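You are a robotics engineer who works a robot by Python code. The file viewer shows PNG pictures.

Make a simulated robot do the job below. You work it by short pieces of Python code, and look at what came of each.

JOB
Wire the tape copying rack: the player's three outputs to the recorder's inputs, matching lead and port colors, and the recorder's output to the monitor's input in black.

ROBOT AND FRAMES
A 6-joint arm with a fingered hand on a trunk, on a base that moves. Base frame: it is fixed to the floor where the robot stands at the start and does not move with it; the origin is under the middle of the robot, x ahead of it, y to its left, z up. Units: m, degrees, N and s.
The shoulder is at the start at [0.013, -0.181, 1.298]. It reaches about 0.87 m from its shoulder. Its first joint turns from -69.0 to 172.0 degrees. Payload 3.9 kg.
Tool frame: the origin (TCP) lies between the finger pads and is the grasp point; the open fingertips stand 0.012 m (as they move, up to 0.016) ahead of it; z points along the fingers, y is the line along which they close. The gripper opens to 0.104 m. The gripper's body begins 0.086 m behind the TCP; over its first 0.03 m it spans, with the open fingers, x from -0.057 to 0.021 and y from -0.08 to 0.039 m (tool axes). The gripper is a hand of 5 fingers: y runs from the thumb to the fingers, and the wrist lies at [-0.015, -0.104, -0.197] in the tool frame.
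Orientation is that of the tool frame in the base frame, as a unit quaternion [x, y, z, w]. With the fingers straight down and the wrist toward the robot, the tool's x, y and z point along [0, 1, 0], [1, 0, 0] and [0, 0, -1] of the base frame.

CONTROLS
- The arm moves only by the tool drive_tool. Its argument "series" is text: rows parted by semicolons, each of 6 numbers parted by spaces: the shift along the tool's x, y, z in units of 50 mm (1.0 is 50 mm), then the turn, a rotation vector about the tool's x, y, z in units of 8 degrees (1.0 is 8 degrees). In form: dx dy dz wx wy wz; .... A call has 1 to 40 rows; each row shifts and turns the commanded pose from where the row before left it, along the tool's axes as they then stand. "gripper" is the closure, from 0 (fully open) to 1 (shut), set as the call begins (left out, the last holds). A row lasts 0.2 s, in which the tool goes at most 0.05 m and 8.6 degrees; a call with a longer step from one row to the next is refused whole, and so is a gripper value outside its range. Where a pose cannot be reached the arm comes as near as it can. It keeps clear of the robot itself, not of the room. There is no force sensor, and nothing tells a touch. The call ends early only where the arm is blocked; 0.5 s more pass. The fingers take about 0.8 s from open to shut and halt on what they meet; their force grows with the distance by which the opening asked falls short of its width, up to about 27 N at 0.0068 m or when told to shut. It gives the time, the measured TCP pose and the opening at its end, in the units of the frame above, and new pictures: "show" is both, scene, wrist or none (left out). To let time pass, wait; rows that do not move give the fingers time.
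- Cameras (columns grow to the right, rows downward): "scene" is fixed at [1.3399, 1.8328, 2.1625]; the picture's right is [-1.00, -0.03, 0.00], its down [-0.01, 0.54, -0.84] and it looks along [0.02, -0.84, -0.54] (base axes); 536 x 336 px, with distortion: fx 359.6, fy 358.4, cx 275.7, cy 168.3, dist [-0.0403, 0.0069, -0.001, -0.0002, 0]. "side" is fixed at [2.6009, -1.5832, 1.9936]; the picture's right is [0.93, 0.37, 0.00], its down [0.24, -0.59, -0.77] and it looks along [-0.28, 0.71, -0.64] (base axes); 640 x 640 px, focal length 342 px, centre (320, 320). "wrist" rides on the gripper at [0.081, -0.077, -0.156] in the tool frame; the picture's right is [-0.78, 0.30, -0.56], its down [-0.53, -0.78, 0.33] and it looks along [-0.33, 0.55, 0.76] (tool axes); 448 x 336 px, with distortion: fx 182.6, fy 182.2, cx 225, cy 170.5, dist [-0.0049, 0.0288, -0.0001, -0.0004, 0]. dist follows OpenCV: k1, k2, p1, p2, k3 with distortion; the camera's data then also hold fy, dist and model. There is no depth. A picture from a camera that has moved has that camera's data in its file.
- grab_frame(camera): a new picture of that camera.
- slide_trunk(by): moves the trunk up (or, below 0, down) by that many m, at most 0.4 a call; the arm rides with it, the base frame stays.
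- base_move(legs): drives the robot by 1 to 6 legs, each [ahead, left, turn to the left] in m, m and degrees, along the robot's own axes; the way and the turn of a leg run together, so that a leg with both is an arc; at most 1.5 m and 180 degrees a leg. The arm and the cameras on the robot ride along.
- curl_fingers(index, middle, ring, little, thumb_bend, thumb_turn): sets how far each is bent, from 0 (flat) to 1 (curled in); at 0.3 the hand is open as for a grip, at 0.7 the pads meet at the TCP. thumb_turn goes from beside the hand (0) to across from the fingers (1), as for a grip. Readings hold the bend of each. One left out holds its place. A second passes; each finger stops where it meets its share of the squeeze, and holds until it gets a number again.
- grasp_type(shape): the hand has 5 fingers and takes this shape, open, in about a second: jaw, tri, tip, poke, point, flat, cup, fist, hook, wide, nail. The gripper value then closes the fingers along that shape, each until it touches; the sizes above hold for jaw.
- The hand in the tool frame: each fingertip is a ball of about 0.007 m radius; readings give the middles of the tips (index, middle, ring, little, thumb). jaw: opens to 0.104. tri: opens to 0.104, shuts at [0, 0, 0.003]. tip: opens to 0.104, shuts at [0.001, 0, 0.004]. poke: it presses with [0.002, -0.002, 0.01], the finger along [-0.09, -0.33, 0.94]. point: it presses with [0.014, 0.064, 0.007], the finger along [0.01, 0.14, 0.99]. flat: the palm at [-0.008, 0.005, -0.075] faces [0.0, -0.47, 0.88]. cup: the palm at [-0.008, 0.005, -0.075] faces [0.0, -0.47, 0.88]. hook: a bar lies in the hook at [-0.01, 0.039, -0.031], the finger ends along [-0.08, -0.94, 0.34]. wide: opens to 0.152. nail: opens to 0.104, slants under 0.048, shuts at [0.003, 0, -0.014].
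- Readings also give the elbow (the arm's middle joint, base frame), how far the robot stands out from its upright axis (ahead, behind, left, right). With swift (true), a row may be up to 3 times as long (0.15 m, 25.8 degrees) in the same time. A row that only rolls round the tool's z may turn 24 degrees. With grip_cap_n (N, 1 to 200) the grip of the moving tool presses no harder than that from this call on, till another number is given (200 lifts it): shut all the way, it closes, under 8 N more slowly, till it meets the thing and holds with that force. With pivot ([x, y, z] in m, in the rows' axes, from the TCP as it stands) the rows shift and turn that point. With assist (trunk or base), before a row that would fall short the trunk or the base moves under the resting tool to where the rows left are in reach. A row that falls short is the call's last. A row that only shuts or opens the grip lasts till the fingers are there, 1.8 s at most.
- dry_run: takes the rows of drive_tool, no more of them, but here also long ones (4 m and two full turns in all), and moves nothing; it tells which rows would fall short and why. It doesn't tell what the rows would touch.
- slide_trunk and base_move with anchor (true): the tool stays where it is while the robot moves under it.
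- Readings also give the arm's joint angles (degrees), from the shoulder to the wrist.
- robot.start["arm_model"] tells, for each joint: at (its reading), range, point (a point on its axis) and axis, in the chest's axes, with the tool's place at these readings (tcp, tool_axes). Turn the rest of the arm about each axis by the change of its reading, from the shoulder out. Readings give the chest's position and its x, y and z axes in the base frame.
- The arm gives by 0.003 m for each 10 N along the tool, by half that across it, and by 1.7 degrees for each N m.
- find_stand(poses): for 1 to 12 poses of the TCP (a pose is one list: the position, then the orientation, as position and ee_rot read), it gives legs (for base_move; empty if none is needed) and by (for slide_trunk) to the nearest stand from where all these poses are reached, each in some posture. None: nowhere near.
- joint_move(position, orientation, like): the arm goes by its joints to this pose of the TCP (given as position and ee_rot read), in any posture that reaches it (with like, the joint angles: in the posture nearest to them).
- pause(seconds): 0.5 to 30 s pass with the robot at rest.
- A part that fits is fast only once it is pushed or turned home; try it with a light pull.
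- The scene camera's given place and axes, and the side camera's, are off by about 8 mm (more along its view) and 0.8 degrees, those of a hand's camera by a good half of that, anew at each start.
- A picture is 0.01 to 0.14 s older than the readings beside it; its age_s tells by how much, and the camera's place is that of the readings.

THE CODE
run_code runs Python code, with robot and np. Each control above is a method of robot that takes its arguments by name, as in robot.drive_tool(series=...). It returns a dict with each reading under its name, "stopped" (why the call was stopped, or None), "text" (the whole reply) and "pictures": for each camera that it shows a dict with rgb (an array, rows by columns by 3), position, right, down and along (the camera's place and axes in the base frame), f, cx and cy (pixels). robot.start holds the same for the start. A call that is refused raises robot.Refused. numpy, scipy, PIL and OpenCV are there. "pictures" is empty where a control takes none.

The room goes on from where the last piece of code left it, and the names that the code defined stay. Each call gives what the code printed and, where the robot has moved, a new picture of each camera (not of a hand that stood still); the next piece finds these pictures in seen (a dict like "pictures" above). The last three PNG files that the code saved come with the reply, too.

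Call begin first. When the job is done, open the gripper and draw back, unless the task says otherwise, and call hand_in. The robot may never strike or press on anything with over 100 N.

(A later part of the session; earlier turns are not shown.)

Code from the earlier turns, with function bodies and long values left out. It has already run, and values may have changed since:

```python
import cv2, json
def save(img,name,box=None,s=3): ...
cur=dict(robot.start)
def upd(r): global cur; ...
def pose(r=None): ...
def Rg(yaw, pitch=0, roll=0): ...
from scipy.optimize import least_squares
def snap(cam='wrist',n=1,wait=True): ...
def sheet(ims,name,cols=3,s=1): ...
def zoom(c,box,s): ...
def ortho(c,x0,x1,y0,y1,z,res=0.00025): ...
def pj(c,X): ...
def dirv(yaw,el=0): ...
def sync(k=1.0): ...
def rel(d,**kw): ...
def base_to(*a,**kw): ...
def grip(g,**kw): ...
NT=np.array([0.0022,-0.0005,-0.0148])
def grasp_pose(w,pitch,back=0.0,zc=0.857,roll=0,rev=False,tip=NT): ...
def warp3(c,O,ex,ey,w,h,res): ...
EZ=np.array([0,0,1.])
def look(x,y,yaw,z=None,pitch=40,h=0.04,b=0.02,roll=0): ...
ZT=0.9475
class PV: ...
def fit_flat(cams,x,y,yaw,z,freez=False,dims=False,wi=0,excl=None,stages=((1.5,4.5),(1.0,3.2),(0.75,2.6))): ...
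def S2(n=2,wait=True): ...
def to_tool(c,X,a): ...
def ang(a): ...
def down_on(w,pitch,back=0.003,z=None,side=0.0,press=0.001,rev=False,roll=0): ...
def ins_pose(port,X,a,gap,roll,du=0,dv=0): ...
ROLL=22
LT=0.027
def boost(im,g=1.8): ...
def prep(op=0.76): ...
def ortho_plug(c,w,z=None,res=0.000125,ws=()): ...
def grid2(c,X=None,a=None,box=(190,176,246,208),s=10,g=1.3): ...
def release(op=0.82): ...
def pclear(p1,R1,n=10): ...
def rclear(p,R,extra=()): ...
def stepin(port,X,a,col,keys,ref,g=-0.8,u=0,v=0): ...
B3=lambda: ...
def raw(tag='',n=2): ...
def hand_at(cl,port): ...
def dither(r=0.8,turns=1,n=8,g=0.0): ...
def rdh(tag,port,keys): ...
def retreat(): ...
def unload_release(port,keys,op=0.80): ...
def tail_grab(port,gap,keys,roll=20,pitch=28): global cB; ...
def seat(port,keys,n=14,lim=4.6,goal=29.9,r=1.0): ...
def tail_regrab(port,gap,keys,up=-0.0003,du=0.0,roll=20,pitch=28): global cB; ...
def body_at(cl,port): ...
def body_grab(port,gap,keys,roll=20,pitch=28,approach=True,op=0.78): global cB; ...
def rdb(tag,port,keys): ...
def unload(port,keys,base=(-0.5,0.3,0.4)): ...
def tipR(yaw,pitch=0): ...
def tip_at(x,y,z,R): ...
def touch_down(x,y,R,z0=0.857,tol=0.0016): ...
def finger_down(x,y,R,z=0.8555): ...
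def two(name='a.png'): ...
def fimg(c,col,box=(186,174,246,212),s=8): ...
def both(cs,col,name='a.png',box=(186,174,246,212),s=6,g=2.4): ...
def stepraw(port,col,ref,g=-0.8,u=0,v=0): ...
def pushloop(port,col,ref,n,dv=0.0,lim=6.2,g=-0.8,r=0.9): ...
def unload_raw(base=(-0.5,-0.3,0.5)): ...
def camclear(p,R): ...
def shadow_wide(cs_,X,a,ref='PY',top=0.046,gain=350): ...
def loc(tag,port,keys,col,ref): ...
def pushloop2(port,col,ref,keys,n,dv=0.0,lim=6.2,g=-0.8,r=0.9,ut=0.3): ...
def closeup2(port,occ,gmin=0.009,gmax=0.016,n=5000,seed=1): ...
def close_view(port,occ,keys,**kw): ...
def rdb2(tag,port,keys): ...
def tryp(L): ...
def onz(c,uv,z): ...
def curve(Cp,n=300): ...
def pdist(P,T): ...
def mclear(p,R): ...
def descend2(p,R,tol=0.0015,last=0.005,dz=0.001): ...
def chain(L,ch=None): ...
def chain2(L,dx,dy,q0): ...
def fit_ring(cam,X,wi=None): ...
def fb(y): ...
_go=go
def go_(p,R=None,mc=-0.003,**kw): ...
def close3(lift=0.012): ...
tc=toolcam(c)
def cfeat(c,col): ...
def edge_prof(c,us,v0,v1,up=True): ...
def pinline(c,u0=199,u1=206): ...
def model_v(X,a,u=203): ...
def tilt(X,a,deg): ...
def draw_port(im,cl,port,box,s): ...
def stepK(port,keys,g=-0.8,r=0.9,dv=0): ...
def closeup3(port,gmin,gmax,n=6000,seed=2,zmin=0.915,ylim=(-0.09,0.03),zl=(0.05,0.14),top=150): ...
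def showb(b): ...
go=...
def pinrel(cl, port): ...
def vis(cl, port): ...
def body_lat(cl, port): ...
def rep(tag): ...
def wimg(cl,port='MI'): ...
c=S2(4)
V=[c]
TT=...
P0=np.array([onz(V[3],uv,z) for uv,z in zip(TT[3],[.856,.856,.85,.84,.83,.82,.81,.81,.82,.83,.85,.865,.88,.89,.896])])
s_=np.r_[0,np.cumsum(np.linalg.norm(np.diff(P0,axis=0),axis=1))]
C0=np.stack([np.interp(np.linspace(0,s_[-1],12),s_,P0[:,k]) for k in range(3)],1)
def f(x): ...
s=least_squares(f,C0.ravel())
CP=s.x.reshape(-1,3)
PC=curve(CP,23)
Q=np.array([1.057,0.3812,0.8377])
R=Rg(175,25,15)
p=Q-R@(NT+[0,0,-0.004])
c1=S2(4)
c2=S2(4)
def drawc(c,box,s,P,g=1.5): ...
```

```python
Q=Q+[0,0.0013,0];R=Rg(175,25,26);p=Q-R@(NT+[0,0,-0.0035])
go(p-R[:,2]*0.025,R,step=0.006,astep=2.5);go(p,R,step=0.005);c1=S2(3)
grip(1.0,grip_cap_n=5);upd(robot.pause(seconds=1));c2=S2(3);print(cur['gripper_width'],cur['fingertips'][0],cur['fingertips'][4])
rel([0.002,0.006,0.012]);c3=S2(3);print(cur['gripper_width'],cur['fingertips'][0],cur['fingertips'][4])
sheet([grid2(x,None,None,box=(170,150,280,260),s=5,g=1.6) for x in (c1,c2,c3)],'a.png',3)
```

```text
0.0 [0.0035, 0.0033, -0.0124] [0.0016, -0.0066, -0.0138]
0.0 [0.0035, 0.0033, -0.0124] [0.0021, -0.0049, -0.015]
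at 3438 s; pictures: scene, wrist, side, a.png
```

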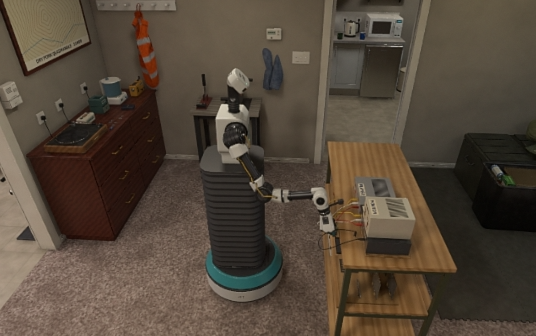

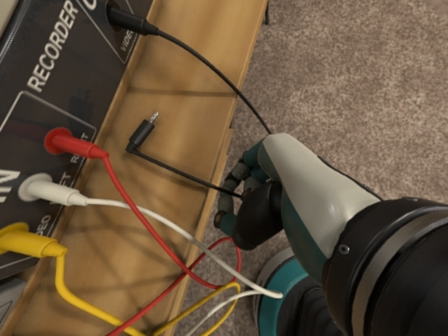

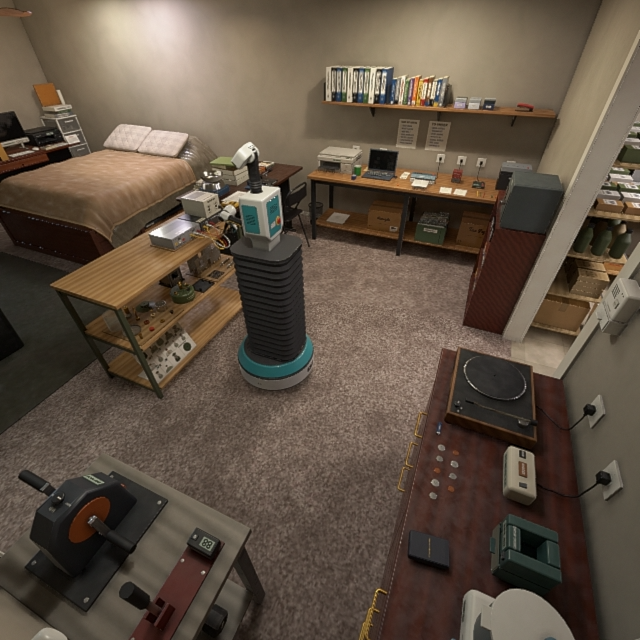

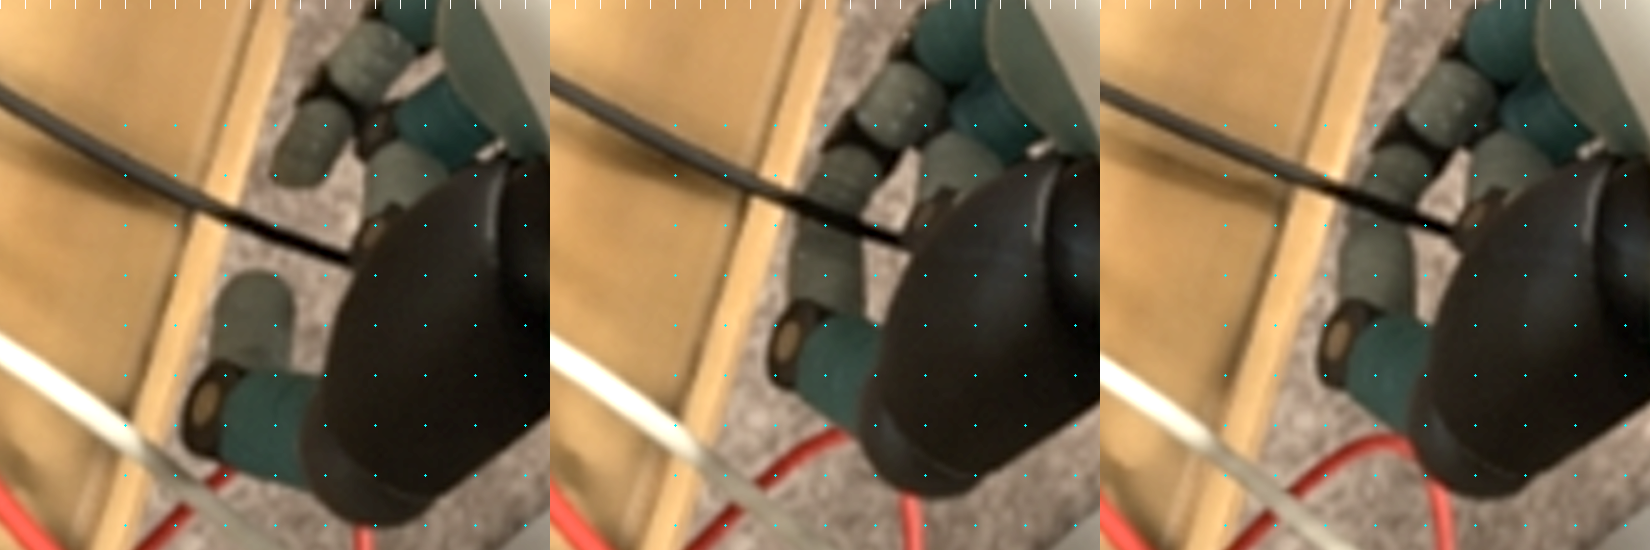

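```python
L=[((1.055,0.415,0.88),Rg(175,22,15)),((1.05,0.43,0.94),Rg(175,20,5)),((1.04,0.43,1.0),Rg(175,20,0))]
chain(L);T=[]
for p,R in L: go(np.array(p),R,step=0.007,astep=2.5,k=0);T.append(S2(2))
s_=snap('scene',4,False)
sheet([cv2.resize(boost(x['rgb'][60:300,60:330],1.5),(675,600),interpolation=cv2.INTER_CUBIC) for x in T]+[cv2.resize(boost(zoom(s_,(290,170,380,250),7),1.5),(675,600))],'a.png',2)
```

```text
[1.055 0.415 0.88 ] (array([ 30.,  18.,   0.,  75.,  -7., -86.,  98.]), np.float64(0.119)) 28.8 0.089
[1.05 0.43 0.94] (array([ 35.,  17.,   0.,  76., -18., -92.,  92.]), np.float64(0.12)) 23.48 0.086
[1.04 0.43 1.  ] (array([ 41.,  15.,   0.,  76., -25., -95.,  87.]), np.float64(0.122)) 19.5 0.097
at 3446 s; pictures: scene, wrist, side, a.png
```

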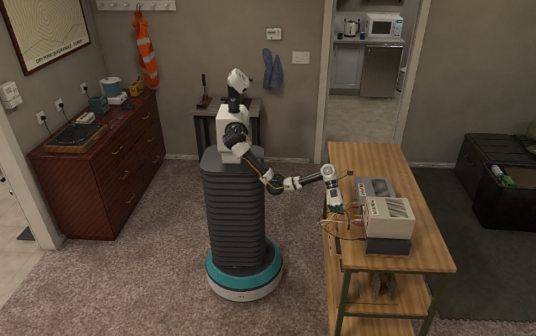

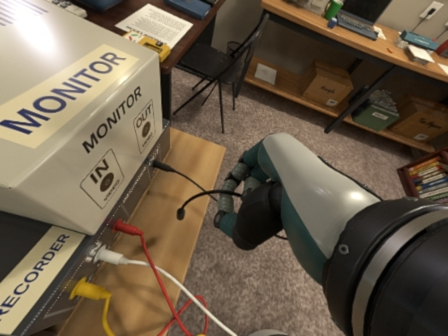

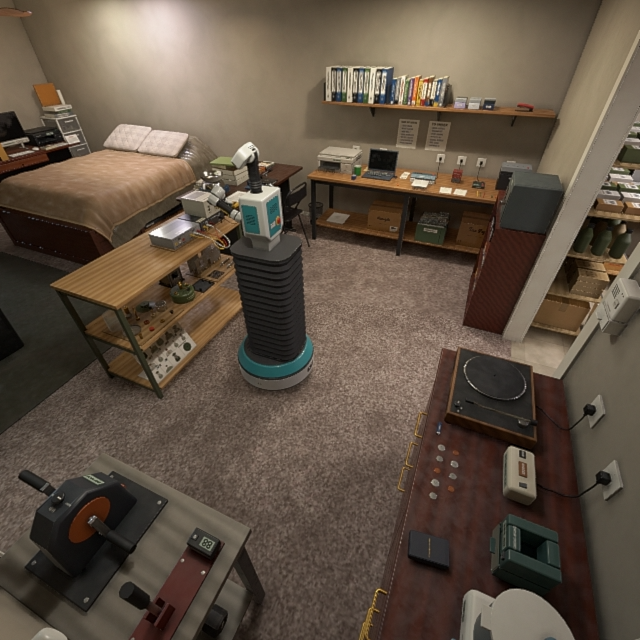

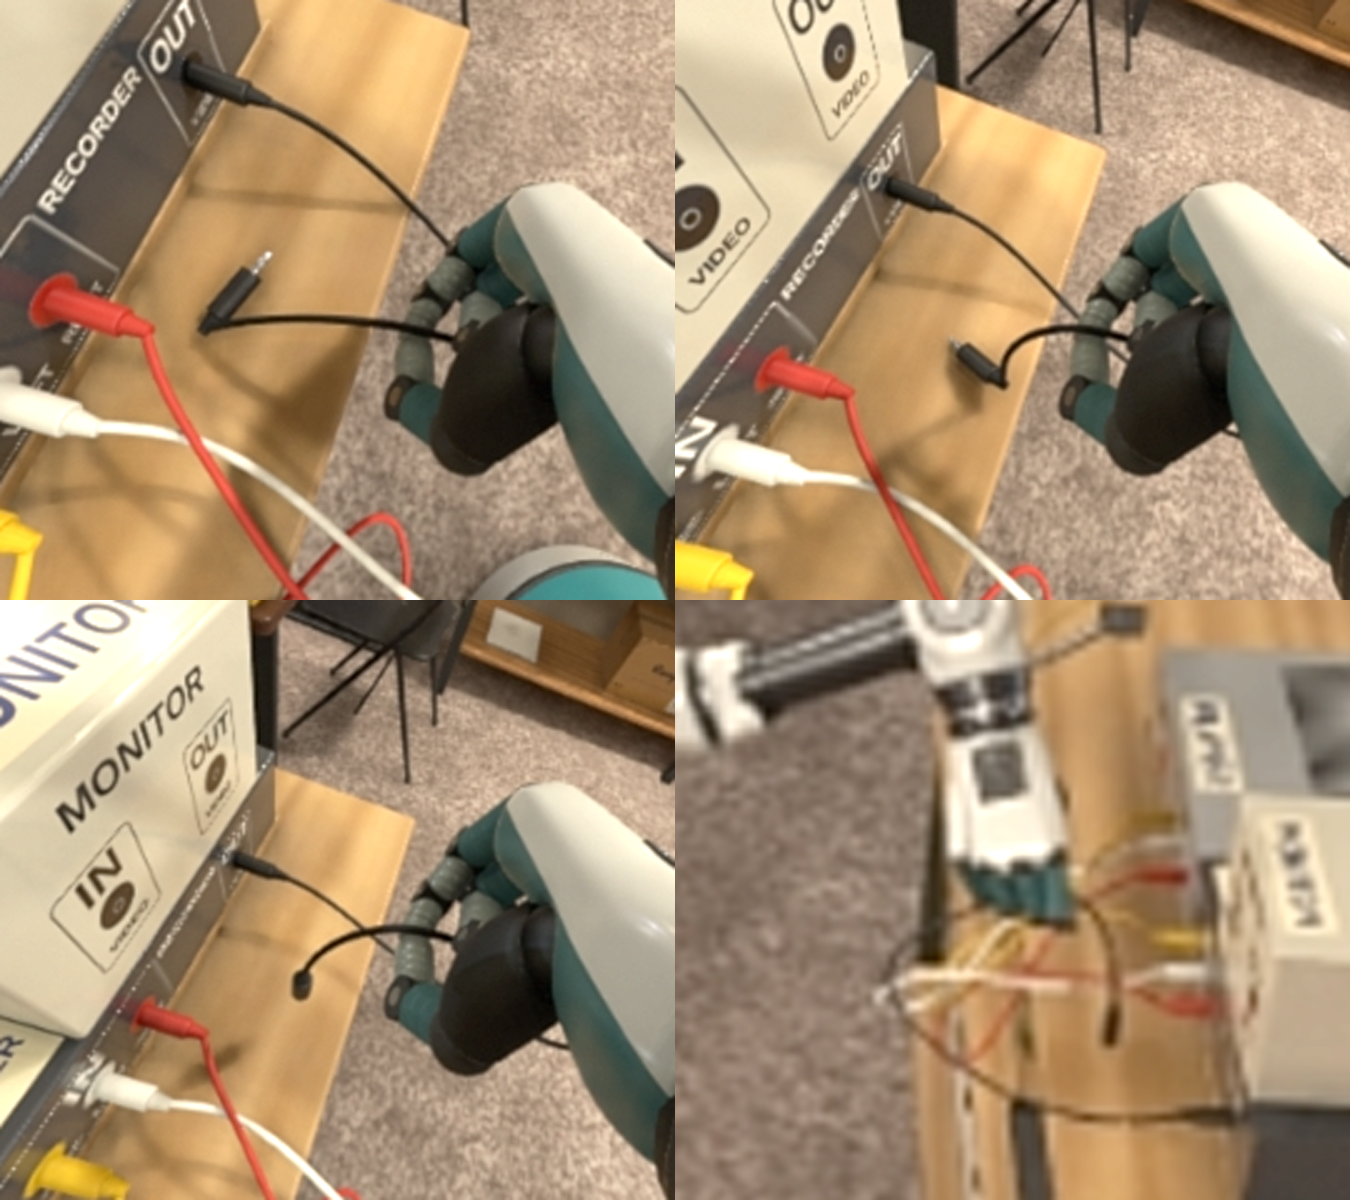

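```python
chain([((1.04,0.43,1.10),Rg(177,22,0))]);go(np.array((1.04,0.43,1.10)),Rg(177,22,0),step=0.007,astep=2.5,k=0)
base_to(1.62,-0.20,180);base_to(1.55,-0.20,180);c1=S2(2);print(pose()[0])
base_to(1.47,-0.20,180);print(pose()[0]);upd(robot.pause(seconds=1))
go(np.array((0.865,0.24,1.10)),Rg(177,22,0),step=0.006,k=0);upd(robot.pause(seconds=1.5));c2=S2(3);s_=snap('scene',4,False)
sheet([cv2.resize(boost(x['rgb'][60:300,60:330],1.5),(675,600),interpolation=cv2.INTER_CUBIC) for x in (c1,c2)]+[cv2.resize(boost(zoom(s_,(310,140,400,220),7),1.5),(675,600))],'a.png',2)
```

```text
[1.04 0.43 1.1 ] (array([  49.,   16.,    0.,   81.,  -24., -104.,   79.]), np.float64(0.124)) 10.96 0.115
base [1.6177, -0.2041, -179.5] tcp [1.0391, 0.248, 1.0997]
base [1.5506, -0.1933, -179.8] tcp [0.9714, 0.2523, 1.1003]
[0.9709 0.2525 1.0998]
base [1.4681, -0.1991, -180.0] tcp [0.8915, 0.2468, 1.1002]
[0.8911 0.2467 1.0999]
at 3464 s; pictures: scene, wrist, side, a.png
```

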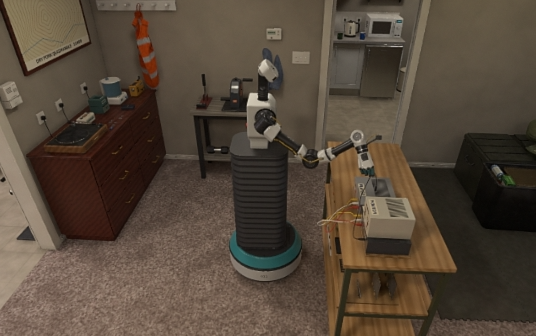

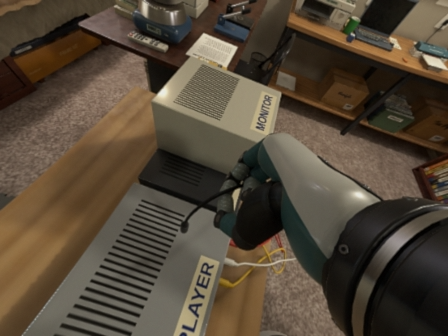

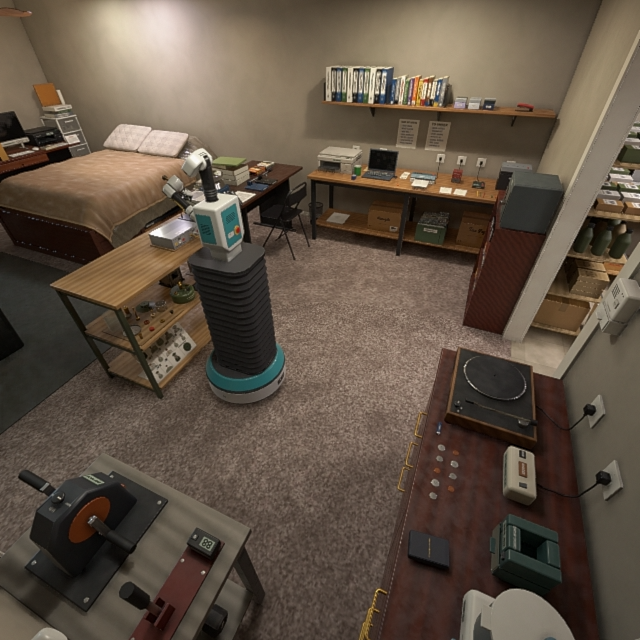

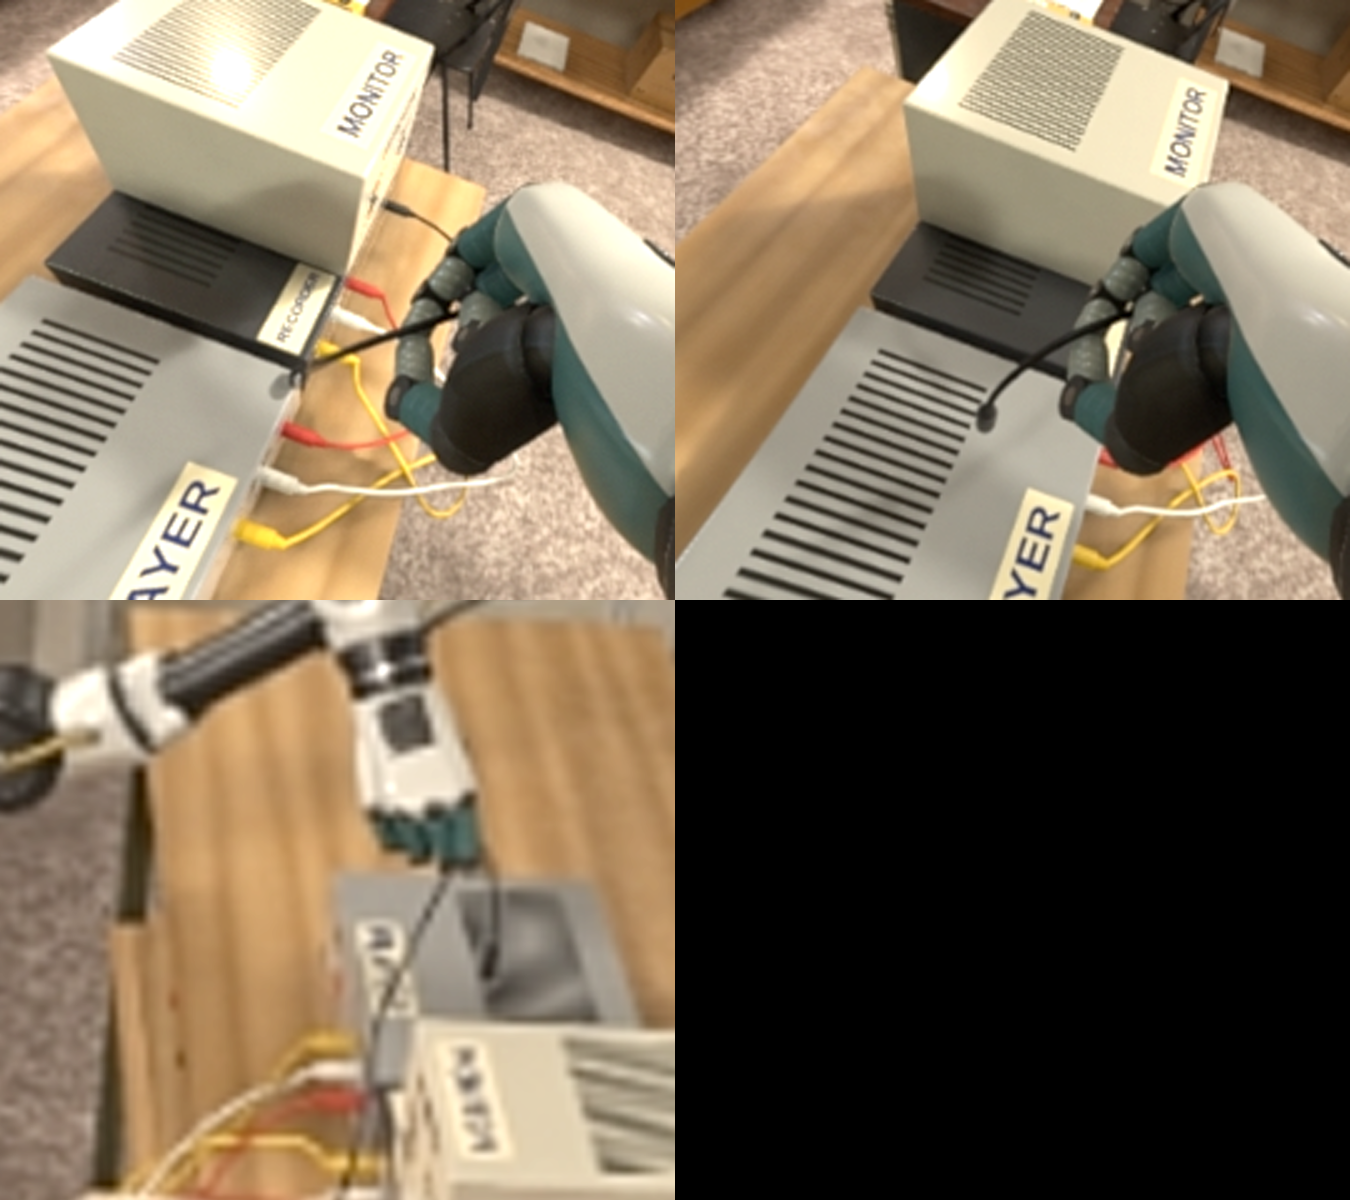

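```python
L=[((0.862,0.24,1.068),Rg(177,22,0)),((0.892,0.238,1.03),Rg(177,22,0)),((0.935,0.232,0.99),Rg(177,22,0)),((0.965,0.228,0.955),Rg(177,22,0))]
chain(L);T=[]
for p,R in L: go(np.array(p),R,step=0.006,astep=2.5,k=0);T.append(S2(2))
sheet([cv2.resize(boost(x['rgb'][90:280,70:320],1.5),(675,513),interpolation=cv2.INTER_CUBIC) for x in T],'a.png',2)
```

```text
[0.862 0.24  1.068] (array([ 50.,  14.,   0.,  73., -26., -97.,  83.]), np.float64(0.119)) 14.63 0.091
[0.892 0.238 1.03 ] (array([ 41.,  15.,   0.,  82., -24., -98.,  85.]), np.float64(0.127)) 16.93 0.092
[0.935 0.232 0.99 ] (array([ 30.,  16.,   0.,  92., -22., -99.,  87.]), np.float64(0.127)) 15.93 0.056
[0.965 0.228 0.955] (array([ 22.,  17.,   0.,  97., -21., -98.,  91.]), np.float64(0.123)) 16.01 0.051
at 3478 s; pictures: scene, wrist, side, a.png
```

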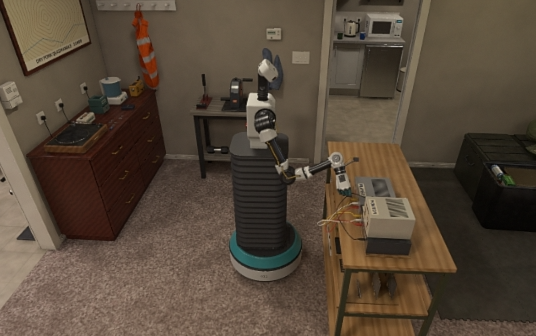

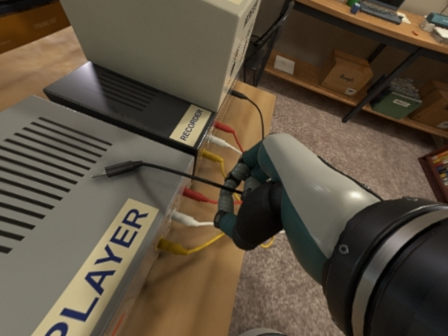

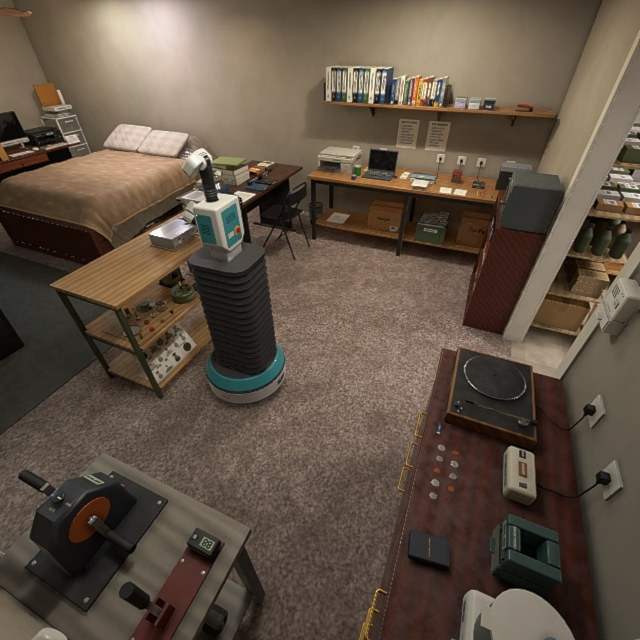

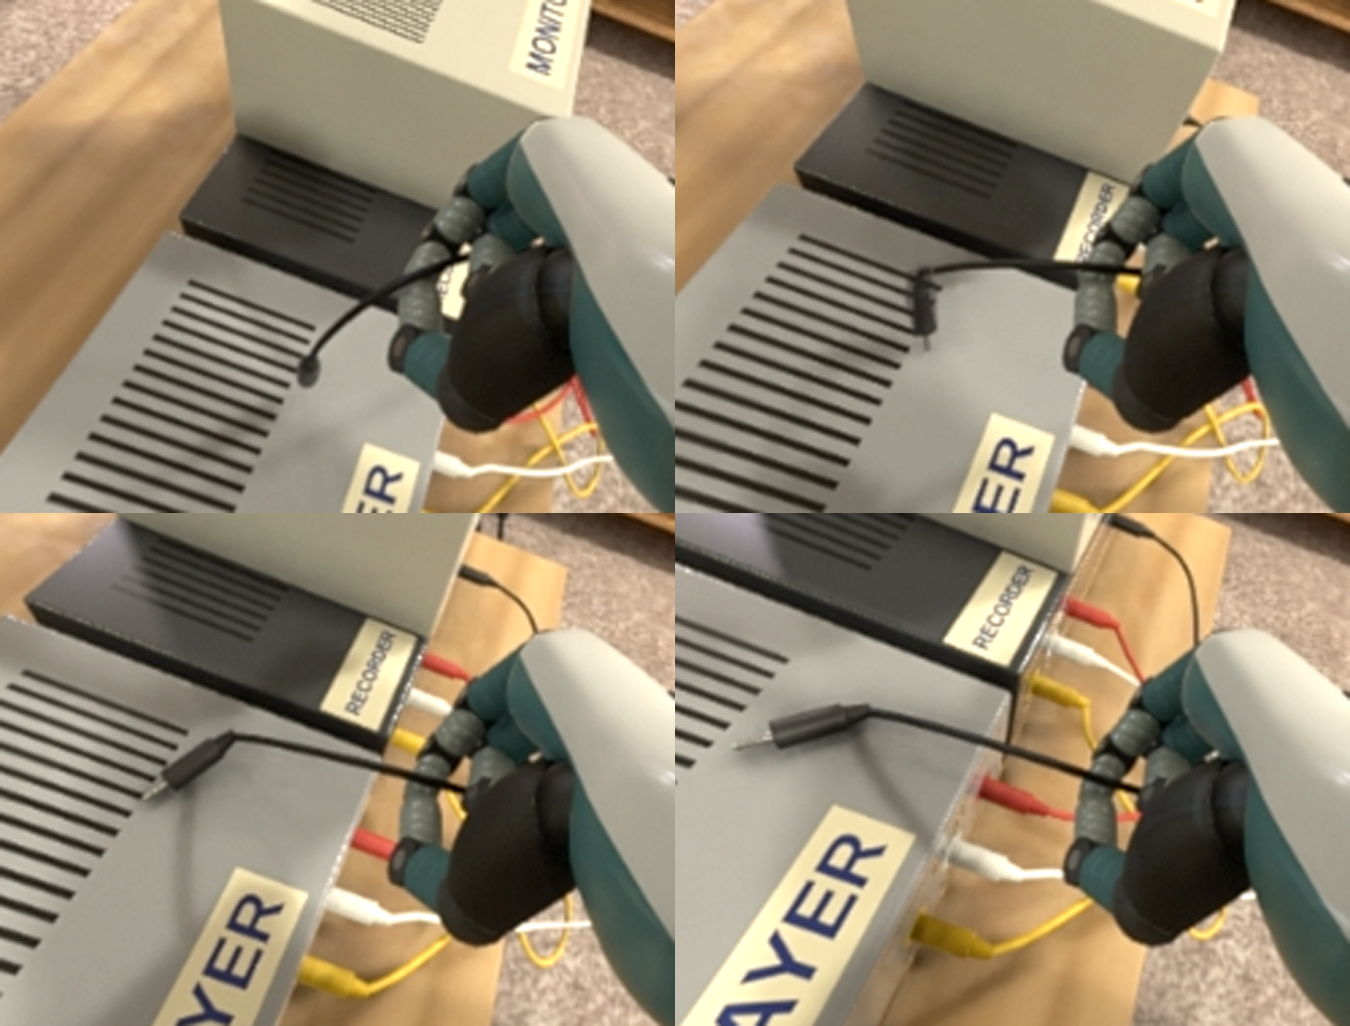

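```python
rel([0.004,-0.004,-0.016]);release(0.74);upd(robot.pause(seconds=1));c1=S2(2)
rel([0.0,0.0,0.03]);rel([-0.02,0,0.03]);sync();prep(0.76);c2=S2(4)
save(np.hstack([cv2.resize(boost(c2['rgb'],1.4),(896,672),interpolation=cv2.INTER_CUBIC),boost(ortho(c2,0.80,0.935,0.16,0.295,ZT,res=0.0002),1.6)[:672,:672]]),'a.png',s=1)
```

```text
at 3490 s; pictures: scene, wrist, side, a.png
```

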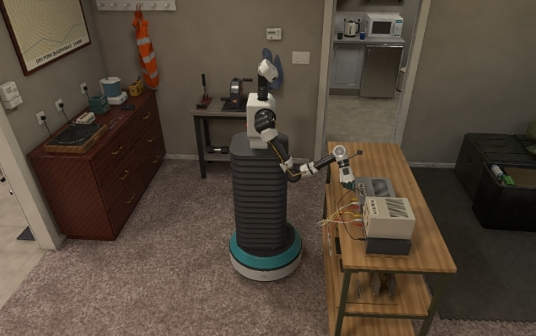

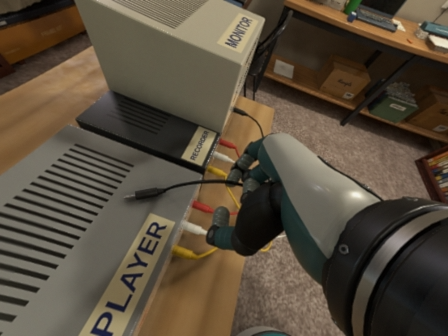

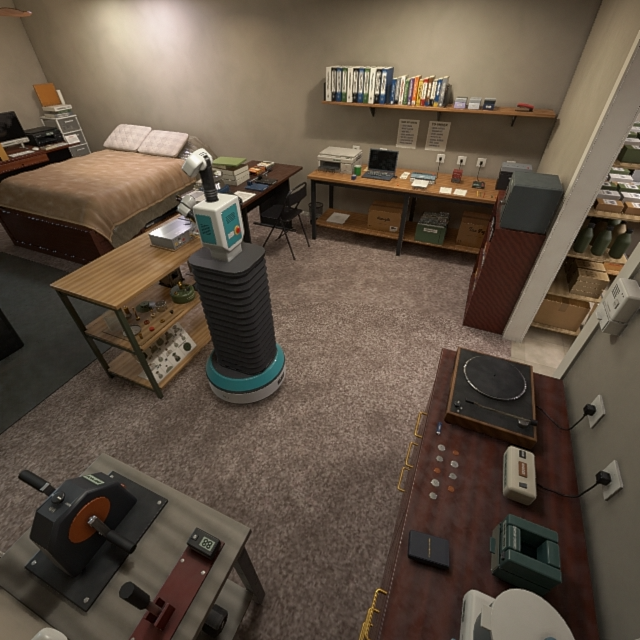

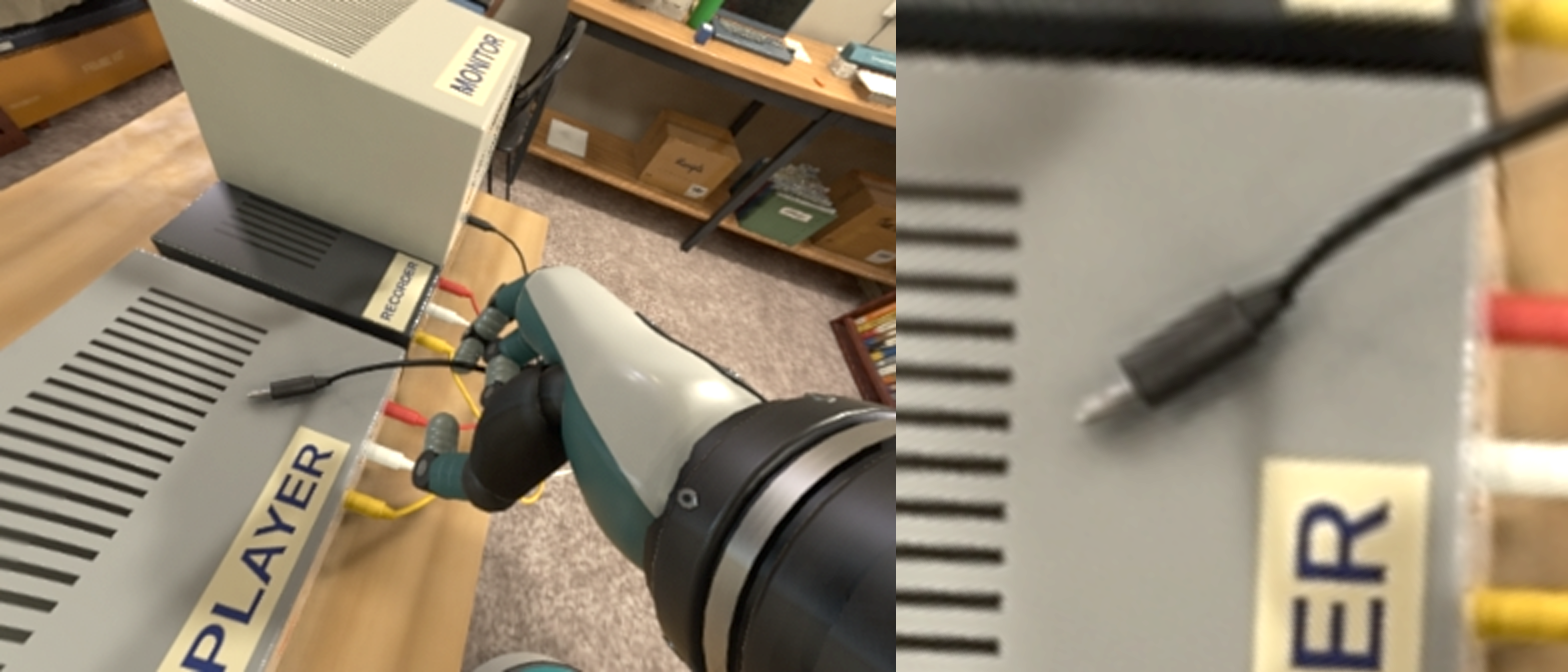

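```python
rel([0.02,0,-0.03]);rel([0.005,0.0,-0.032]);c0=S2(2)
grip(0.45,grip_cap_n=5);upd(robot.pause(seconds=1));print(cur['gripper_width'],cur['fingertips']);c1=S2(2)
rel([0,0.012,0.0]);rel([0.0,0.006,0.03]);rel([-0.02,0,0.035]);sync();c2=S2(4)
sheet([cv2.resize(boost(x['rgb'][70:290,60:330],1.5),(675,550),interpolation=cv2.INTER_CUBIC) for x in (c0,c1,c2)]+[cv2.resize(boost(ortho(c2,0.80,0.935,0.17,0.28,ZT,res=0.0002),1.6),(675,550))],'a.png',2)
```

```text
0.0569 [[-0.0009, 0.0358, -0.0064], [-0.0083, -0.0042, -0.047], [-0.0252, -0.0065, -0.0548], [-0.0358, -0.007, -0.062], [0.0008, -0.0362, -0.0081]]
at 3503 s; pictures: scene, wrist, side, a.png
```

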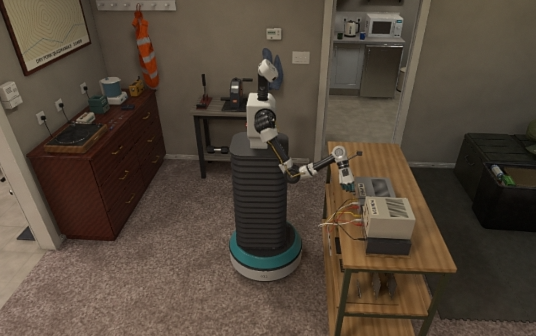

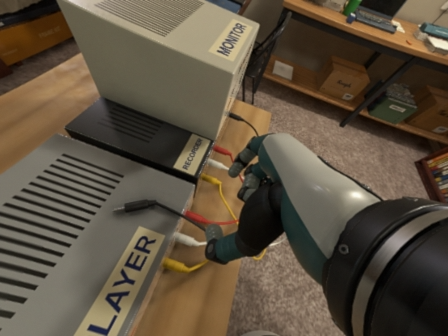

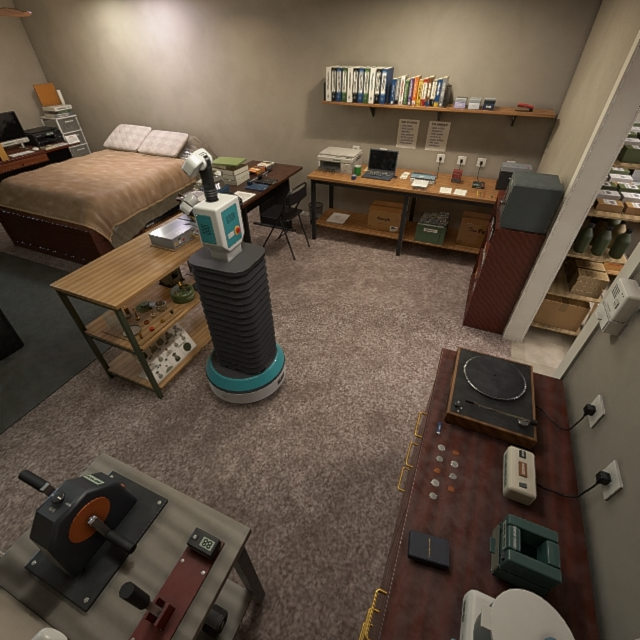

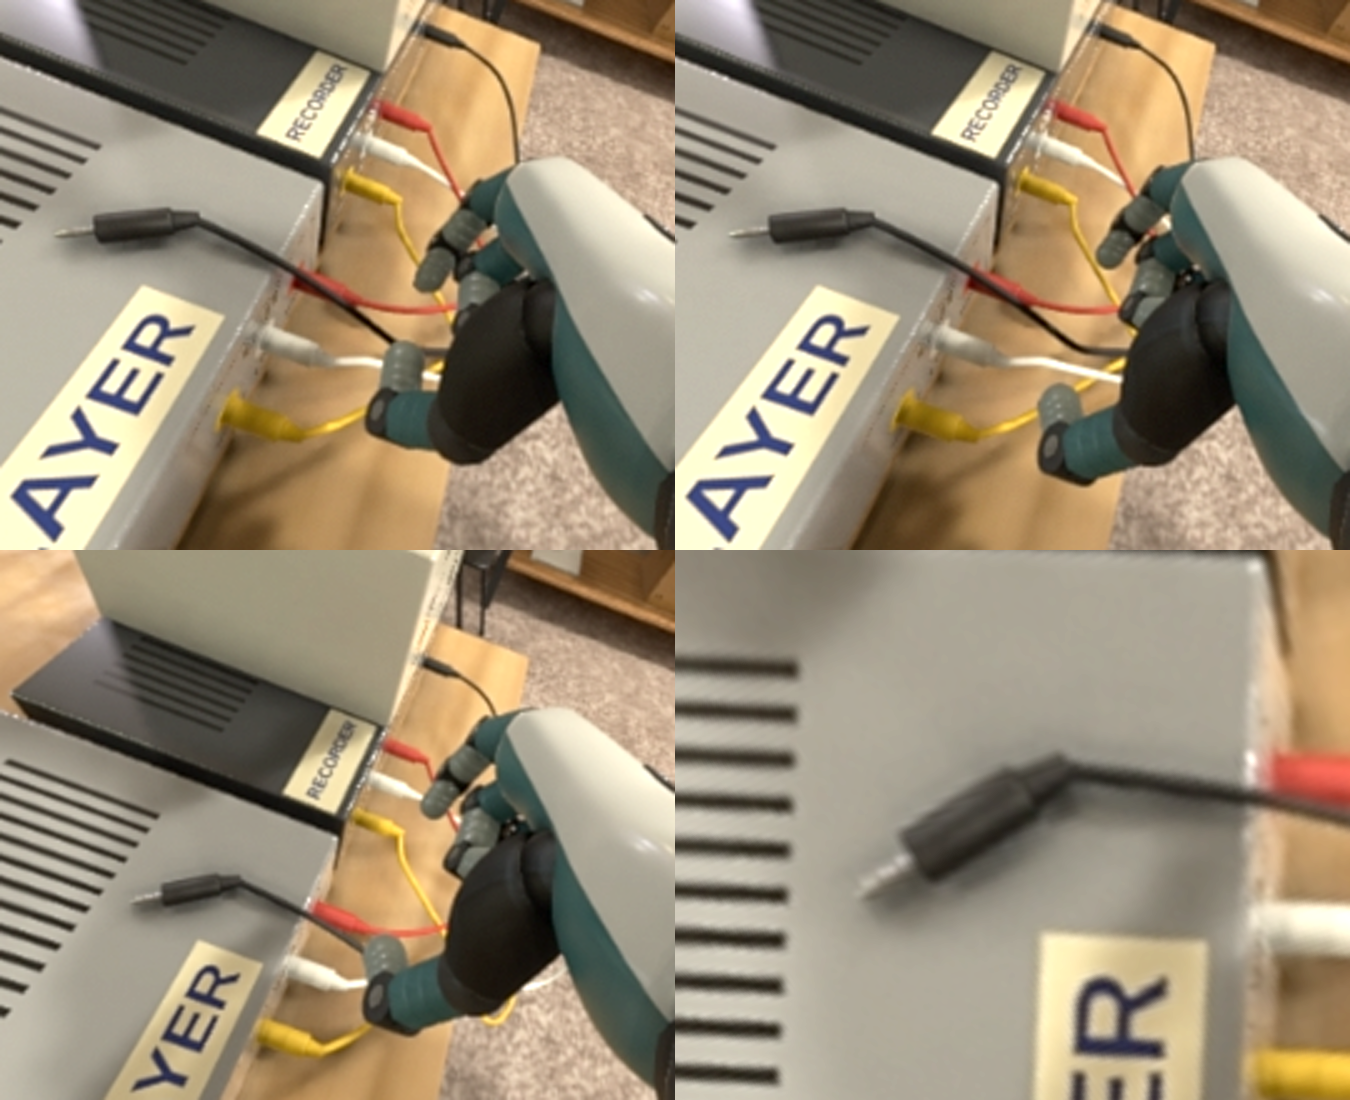

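```python
prep(0.76)
base_to(1.45,-0.20,180)
p,R=grasp_pose(np.array([859,225.5,212]),29,zc=ZT+0.0018,back=0.006);print(mclear(p,R));chain([(p+[0,0,0.03],R),(p,R)])
look(0.859,0.2255,212,z=ZT,pitch=29,h=0.022,b=0.035);c=S2(4,False)
w0=np.array([859,225.5,212]);w2=fit_flat([c],0.859,0.2255,212,ZT,stages=((1.5,4.0),(1.0,2.5),(0.75,2.0)))[:3];print(w2)
save(np.vstack([cv2.resize(ortho_plug(c,w0,ZT,ws=(w2,)),None,fx=1.6,fy=1.6,interpolation=cv2.INTER_CUBIC),cv2.resize(boost(warp3(c,np.r_[w0[:2]/1e3,ZT],-dirv(w0[2]),-np.cross(EZ,dirv(w0[2])),0.07,0.04,0.000125)[:320,:560],1.6),None,fx=1.6,fy=1.6,interpolation=cv2.INTER_CUBIC)]),'a.png',s=1)
```

```text
base [1.45, -0.2035, -179.7] tcp [0.9357, 0.2408, 1.0033]
(np.float64(0.0489), array([-0.058,  0.045, -0.13 ]))
[0.859 0.226 0.965] (array([ 25.,  27.,   0.,  90.,   8., -73.,  67.]), np.float64(0.126)) 14.83 0.02
[0.859 0.226 0.935] (array([ 23.,  25.,   0.,  87.,   7., -68.,  67.]), np.float64(0.131)) 42.67 -0.01
[859.3533 225.1099 210.826 ]
at 3510 s; pictures: scene, wrist, side, a.png
```

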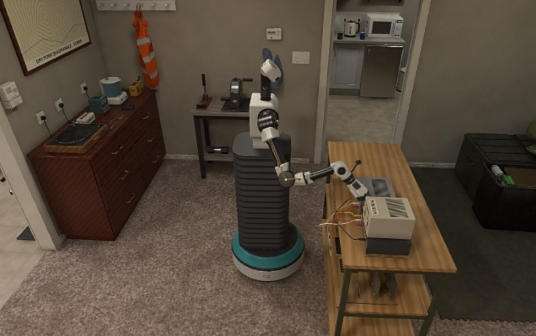

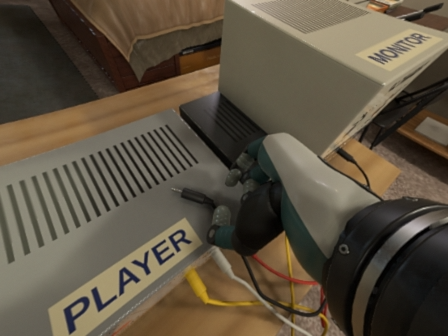

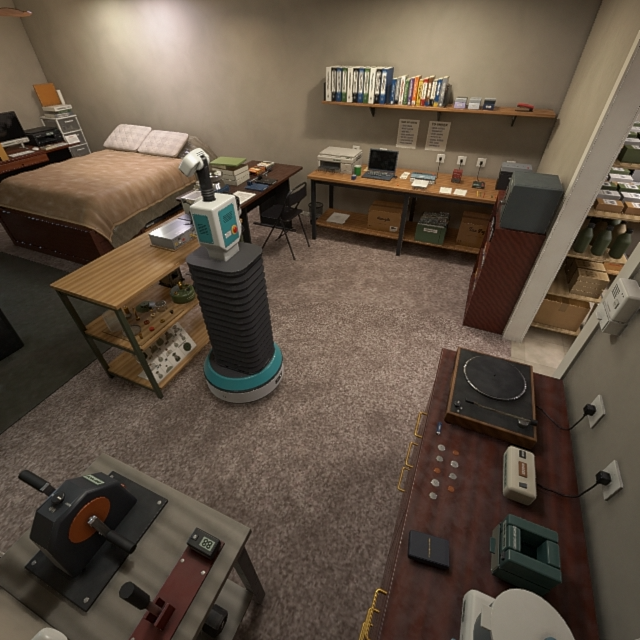

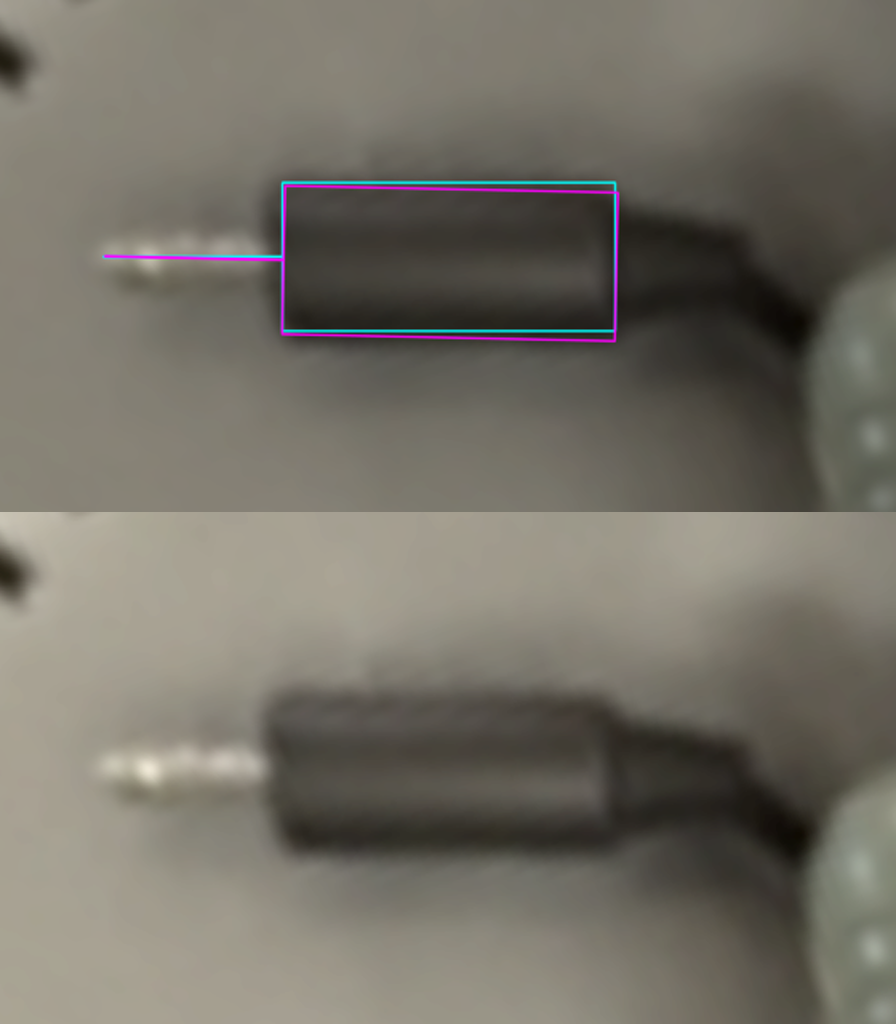

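```python
w=np.array([858.7,224.8,211.2])
go=go_
try: c,dz=down_on(w,26,back=0.006,z=ZT,side=0.0004)
finally: go=_go
X0,a0=to_tool(c,np.r_[w[:2]/1e3,ZT],dirv(w[2]));print(X0*1e3,ang(a0),pj(tc,X0+a0*LT))
save(grid2(c,X0,a0,box=(186,176,246,210),s=14,g=2.0),'a.png',s=1)
```

```text
down, err 0.0013
pitch 26 tip z above axis 0.0028
[ 5.9037 -1.1579 -9.8407] (np.float64(26.15), np.float64(0.2)) [[196.0953 188.2963]]
at 3515 s; pictures: scene, wrist, side, a.png
```

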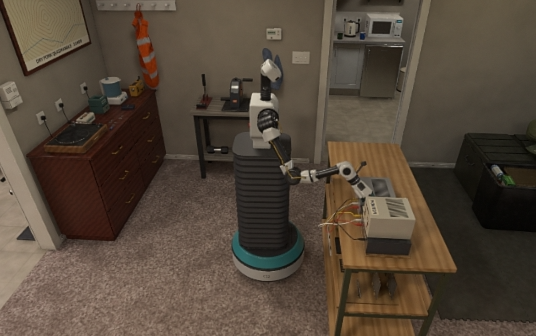

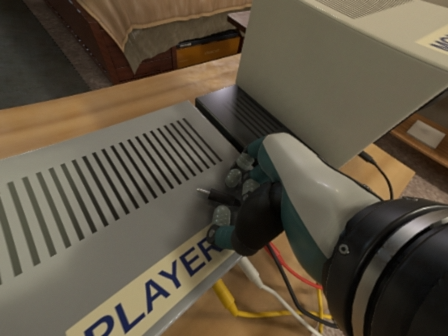

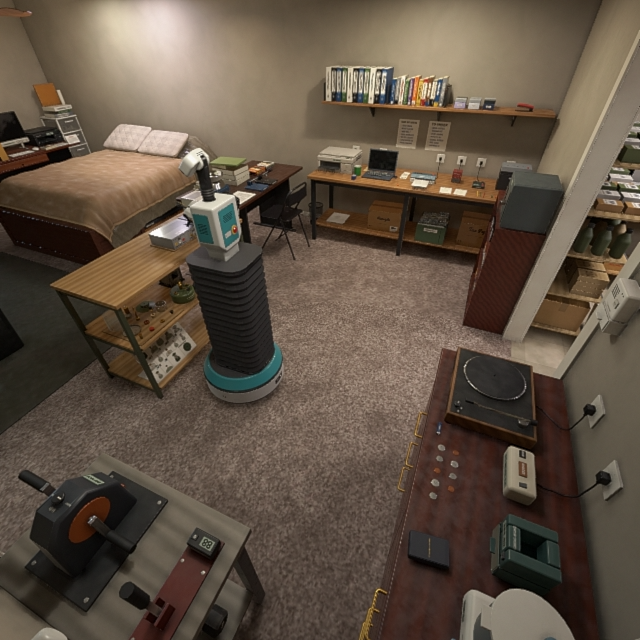

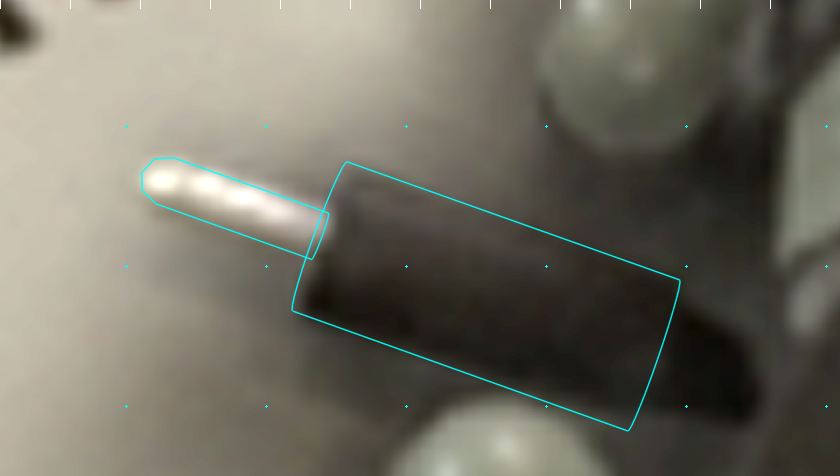

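```python
cs=close3()
grip(1.0,grip_cap_n=7);upd(robot.pause(seconds=0.7));print(cur['gripper_width'])
rel([0,0,0.02])
p,R=ins_pose('PR',X0,a0,0.0,ROLL,dv=0.046+0.045);print(pclear(p,R));go(p,R,step=0.007,astep=2.5)
base_to(1.48,-0.22,180)
p,R=ins_pose('MI',X0,a0,0.045,ROLL,du=-0.13,dv=0.03);go(p,R,step=0.008,astep=2.5);upd(robot.pause(seconds=2));c2=S2(4)
print(cur['gripper_width'],cur['fingertips'][0],cur['fingertips'][4])
save(np.vstack([grid2(x,X0,a0,box=(186,178,246,208),s=13,g=1.6) for x in (cs[1],cs[2],c2)]),'a.png',s=1)
```

```text
width 0.0066 0.0065 [0.0042, 0.0098, -0.0125] [0.0028, -0.0131, -0.0157]
0.0065
0.02256108143926372
base [1.4824, -0.2197, -179.8] tcp [0.9757, 0.2275, 0.9765]
0.0065 [0.0042, 0.0098, -0.0125] [0.0028, -0.0131, -0.0157]
at 3533 s; pictures: scene, wrist, side, a.png
```

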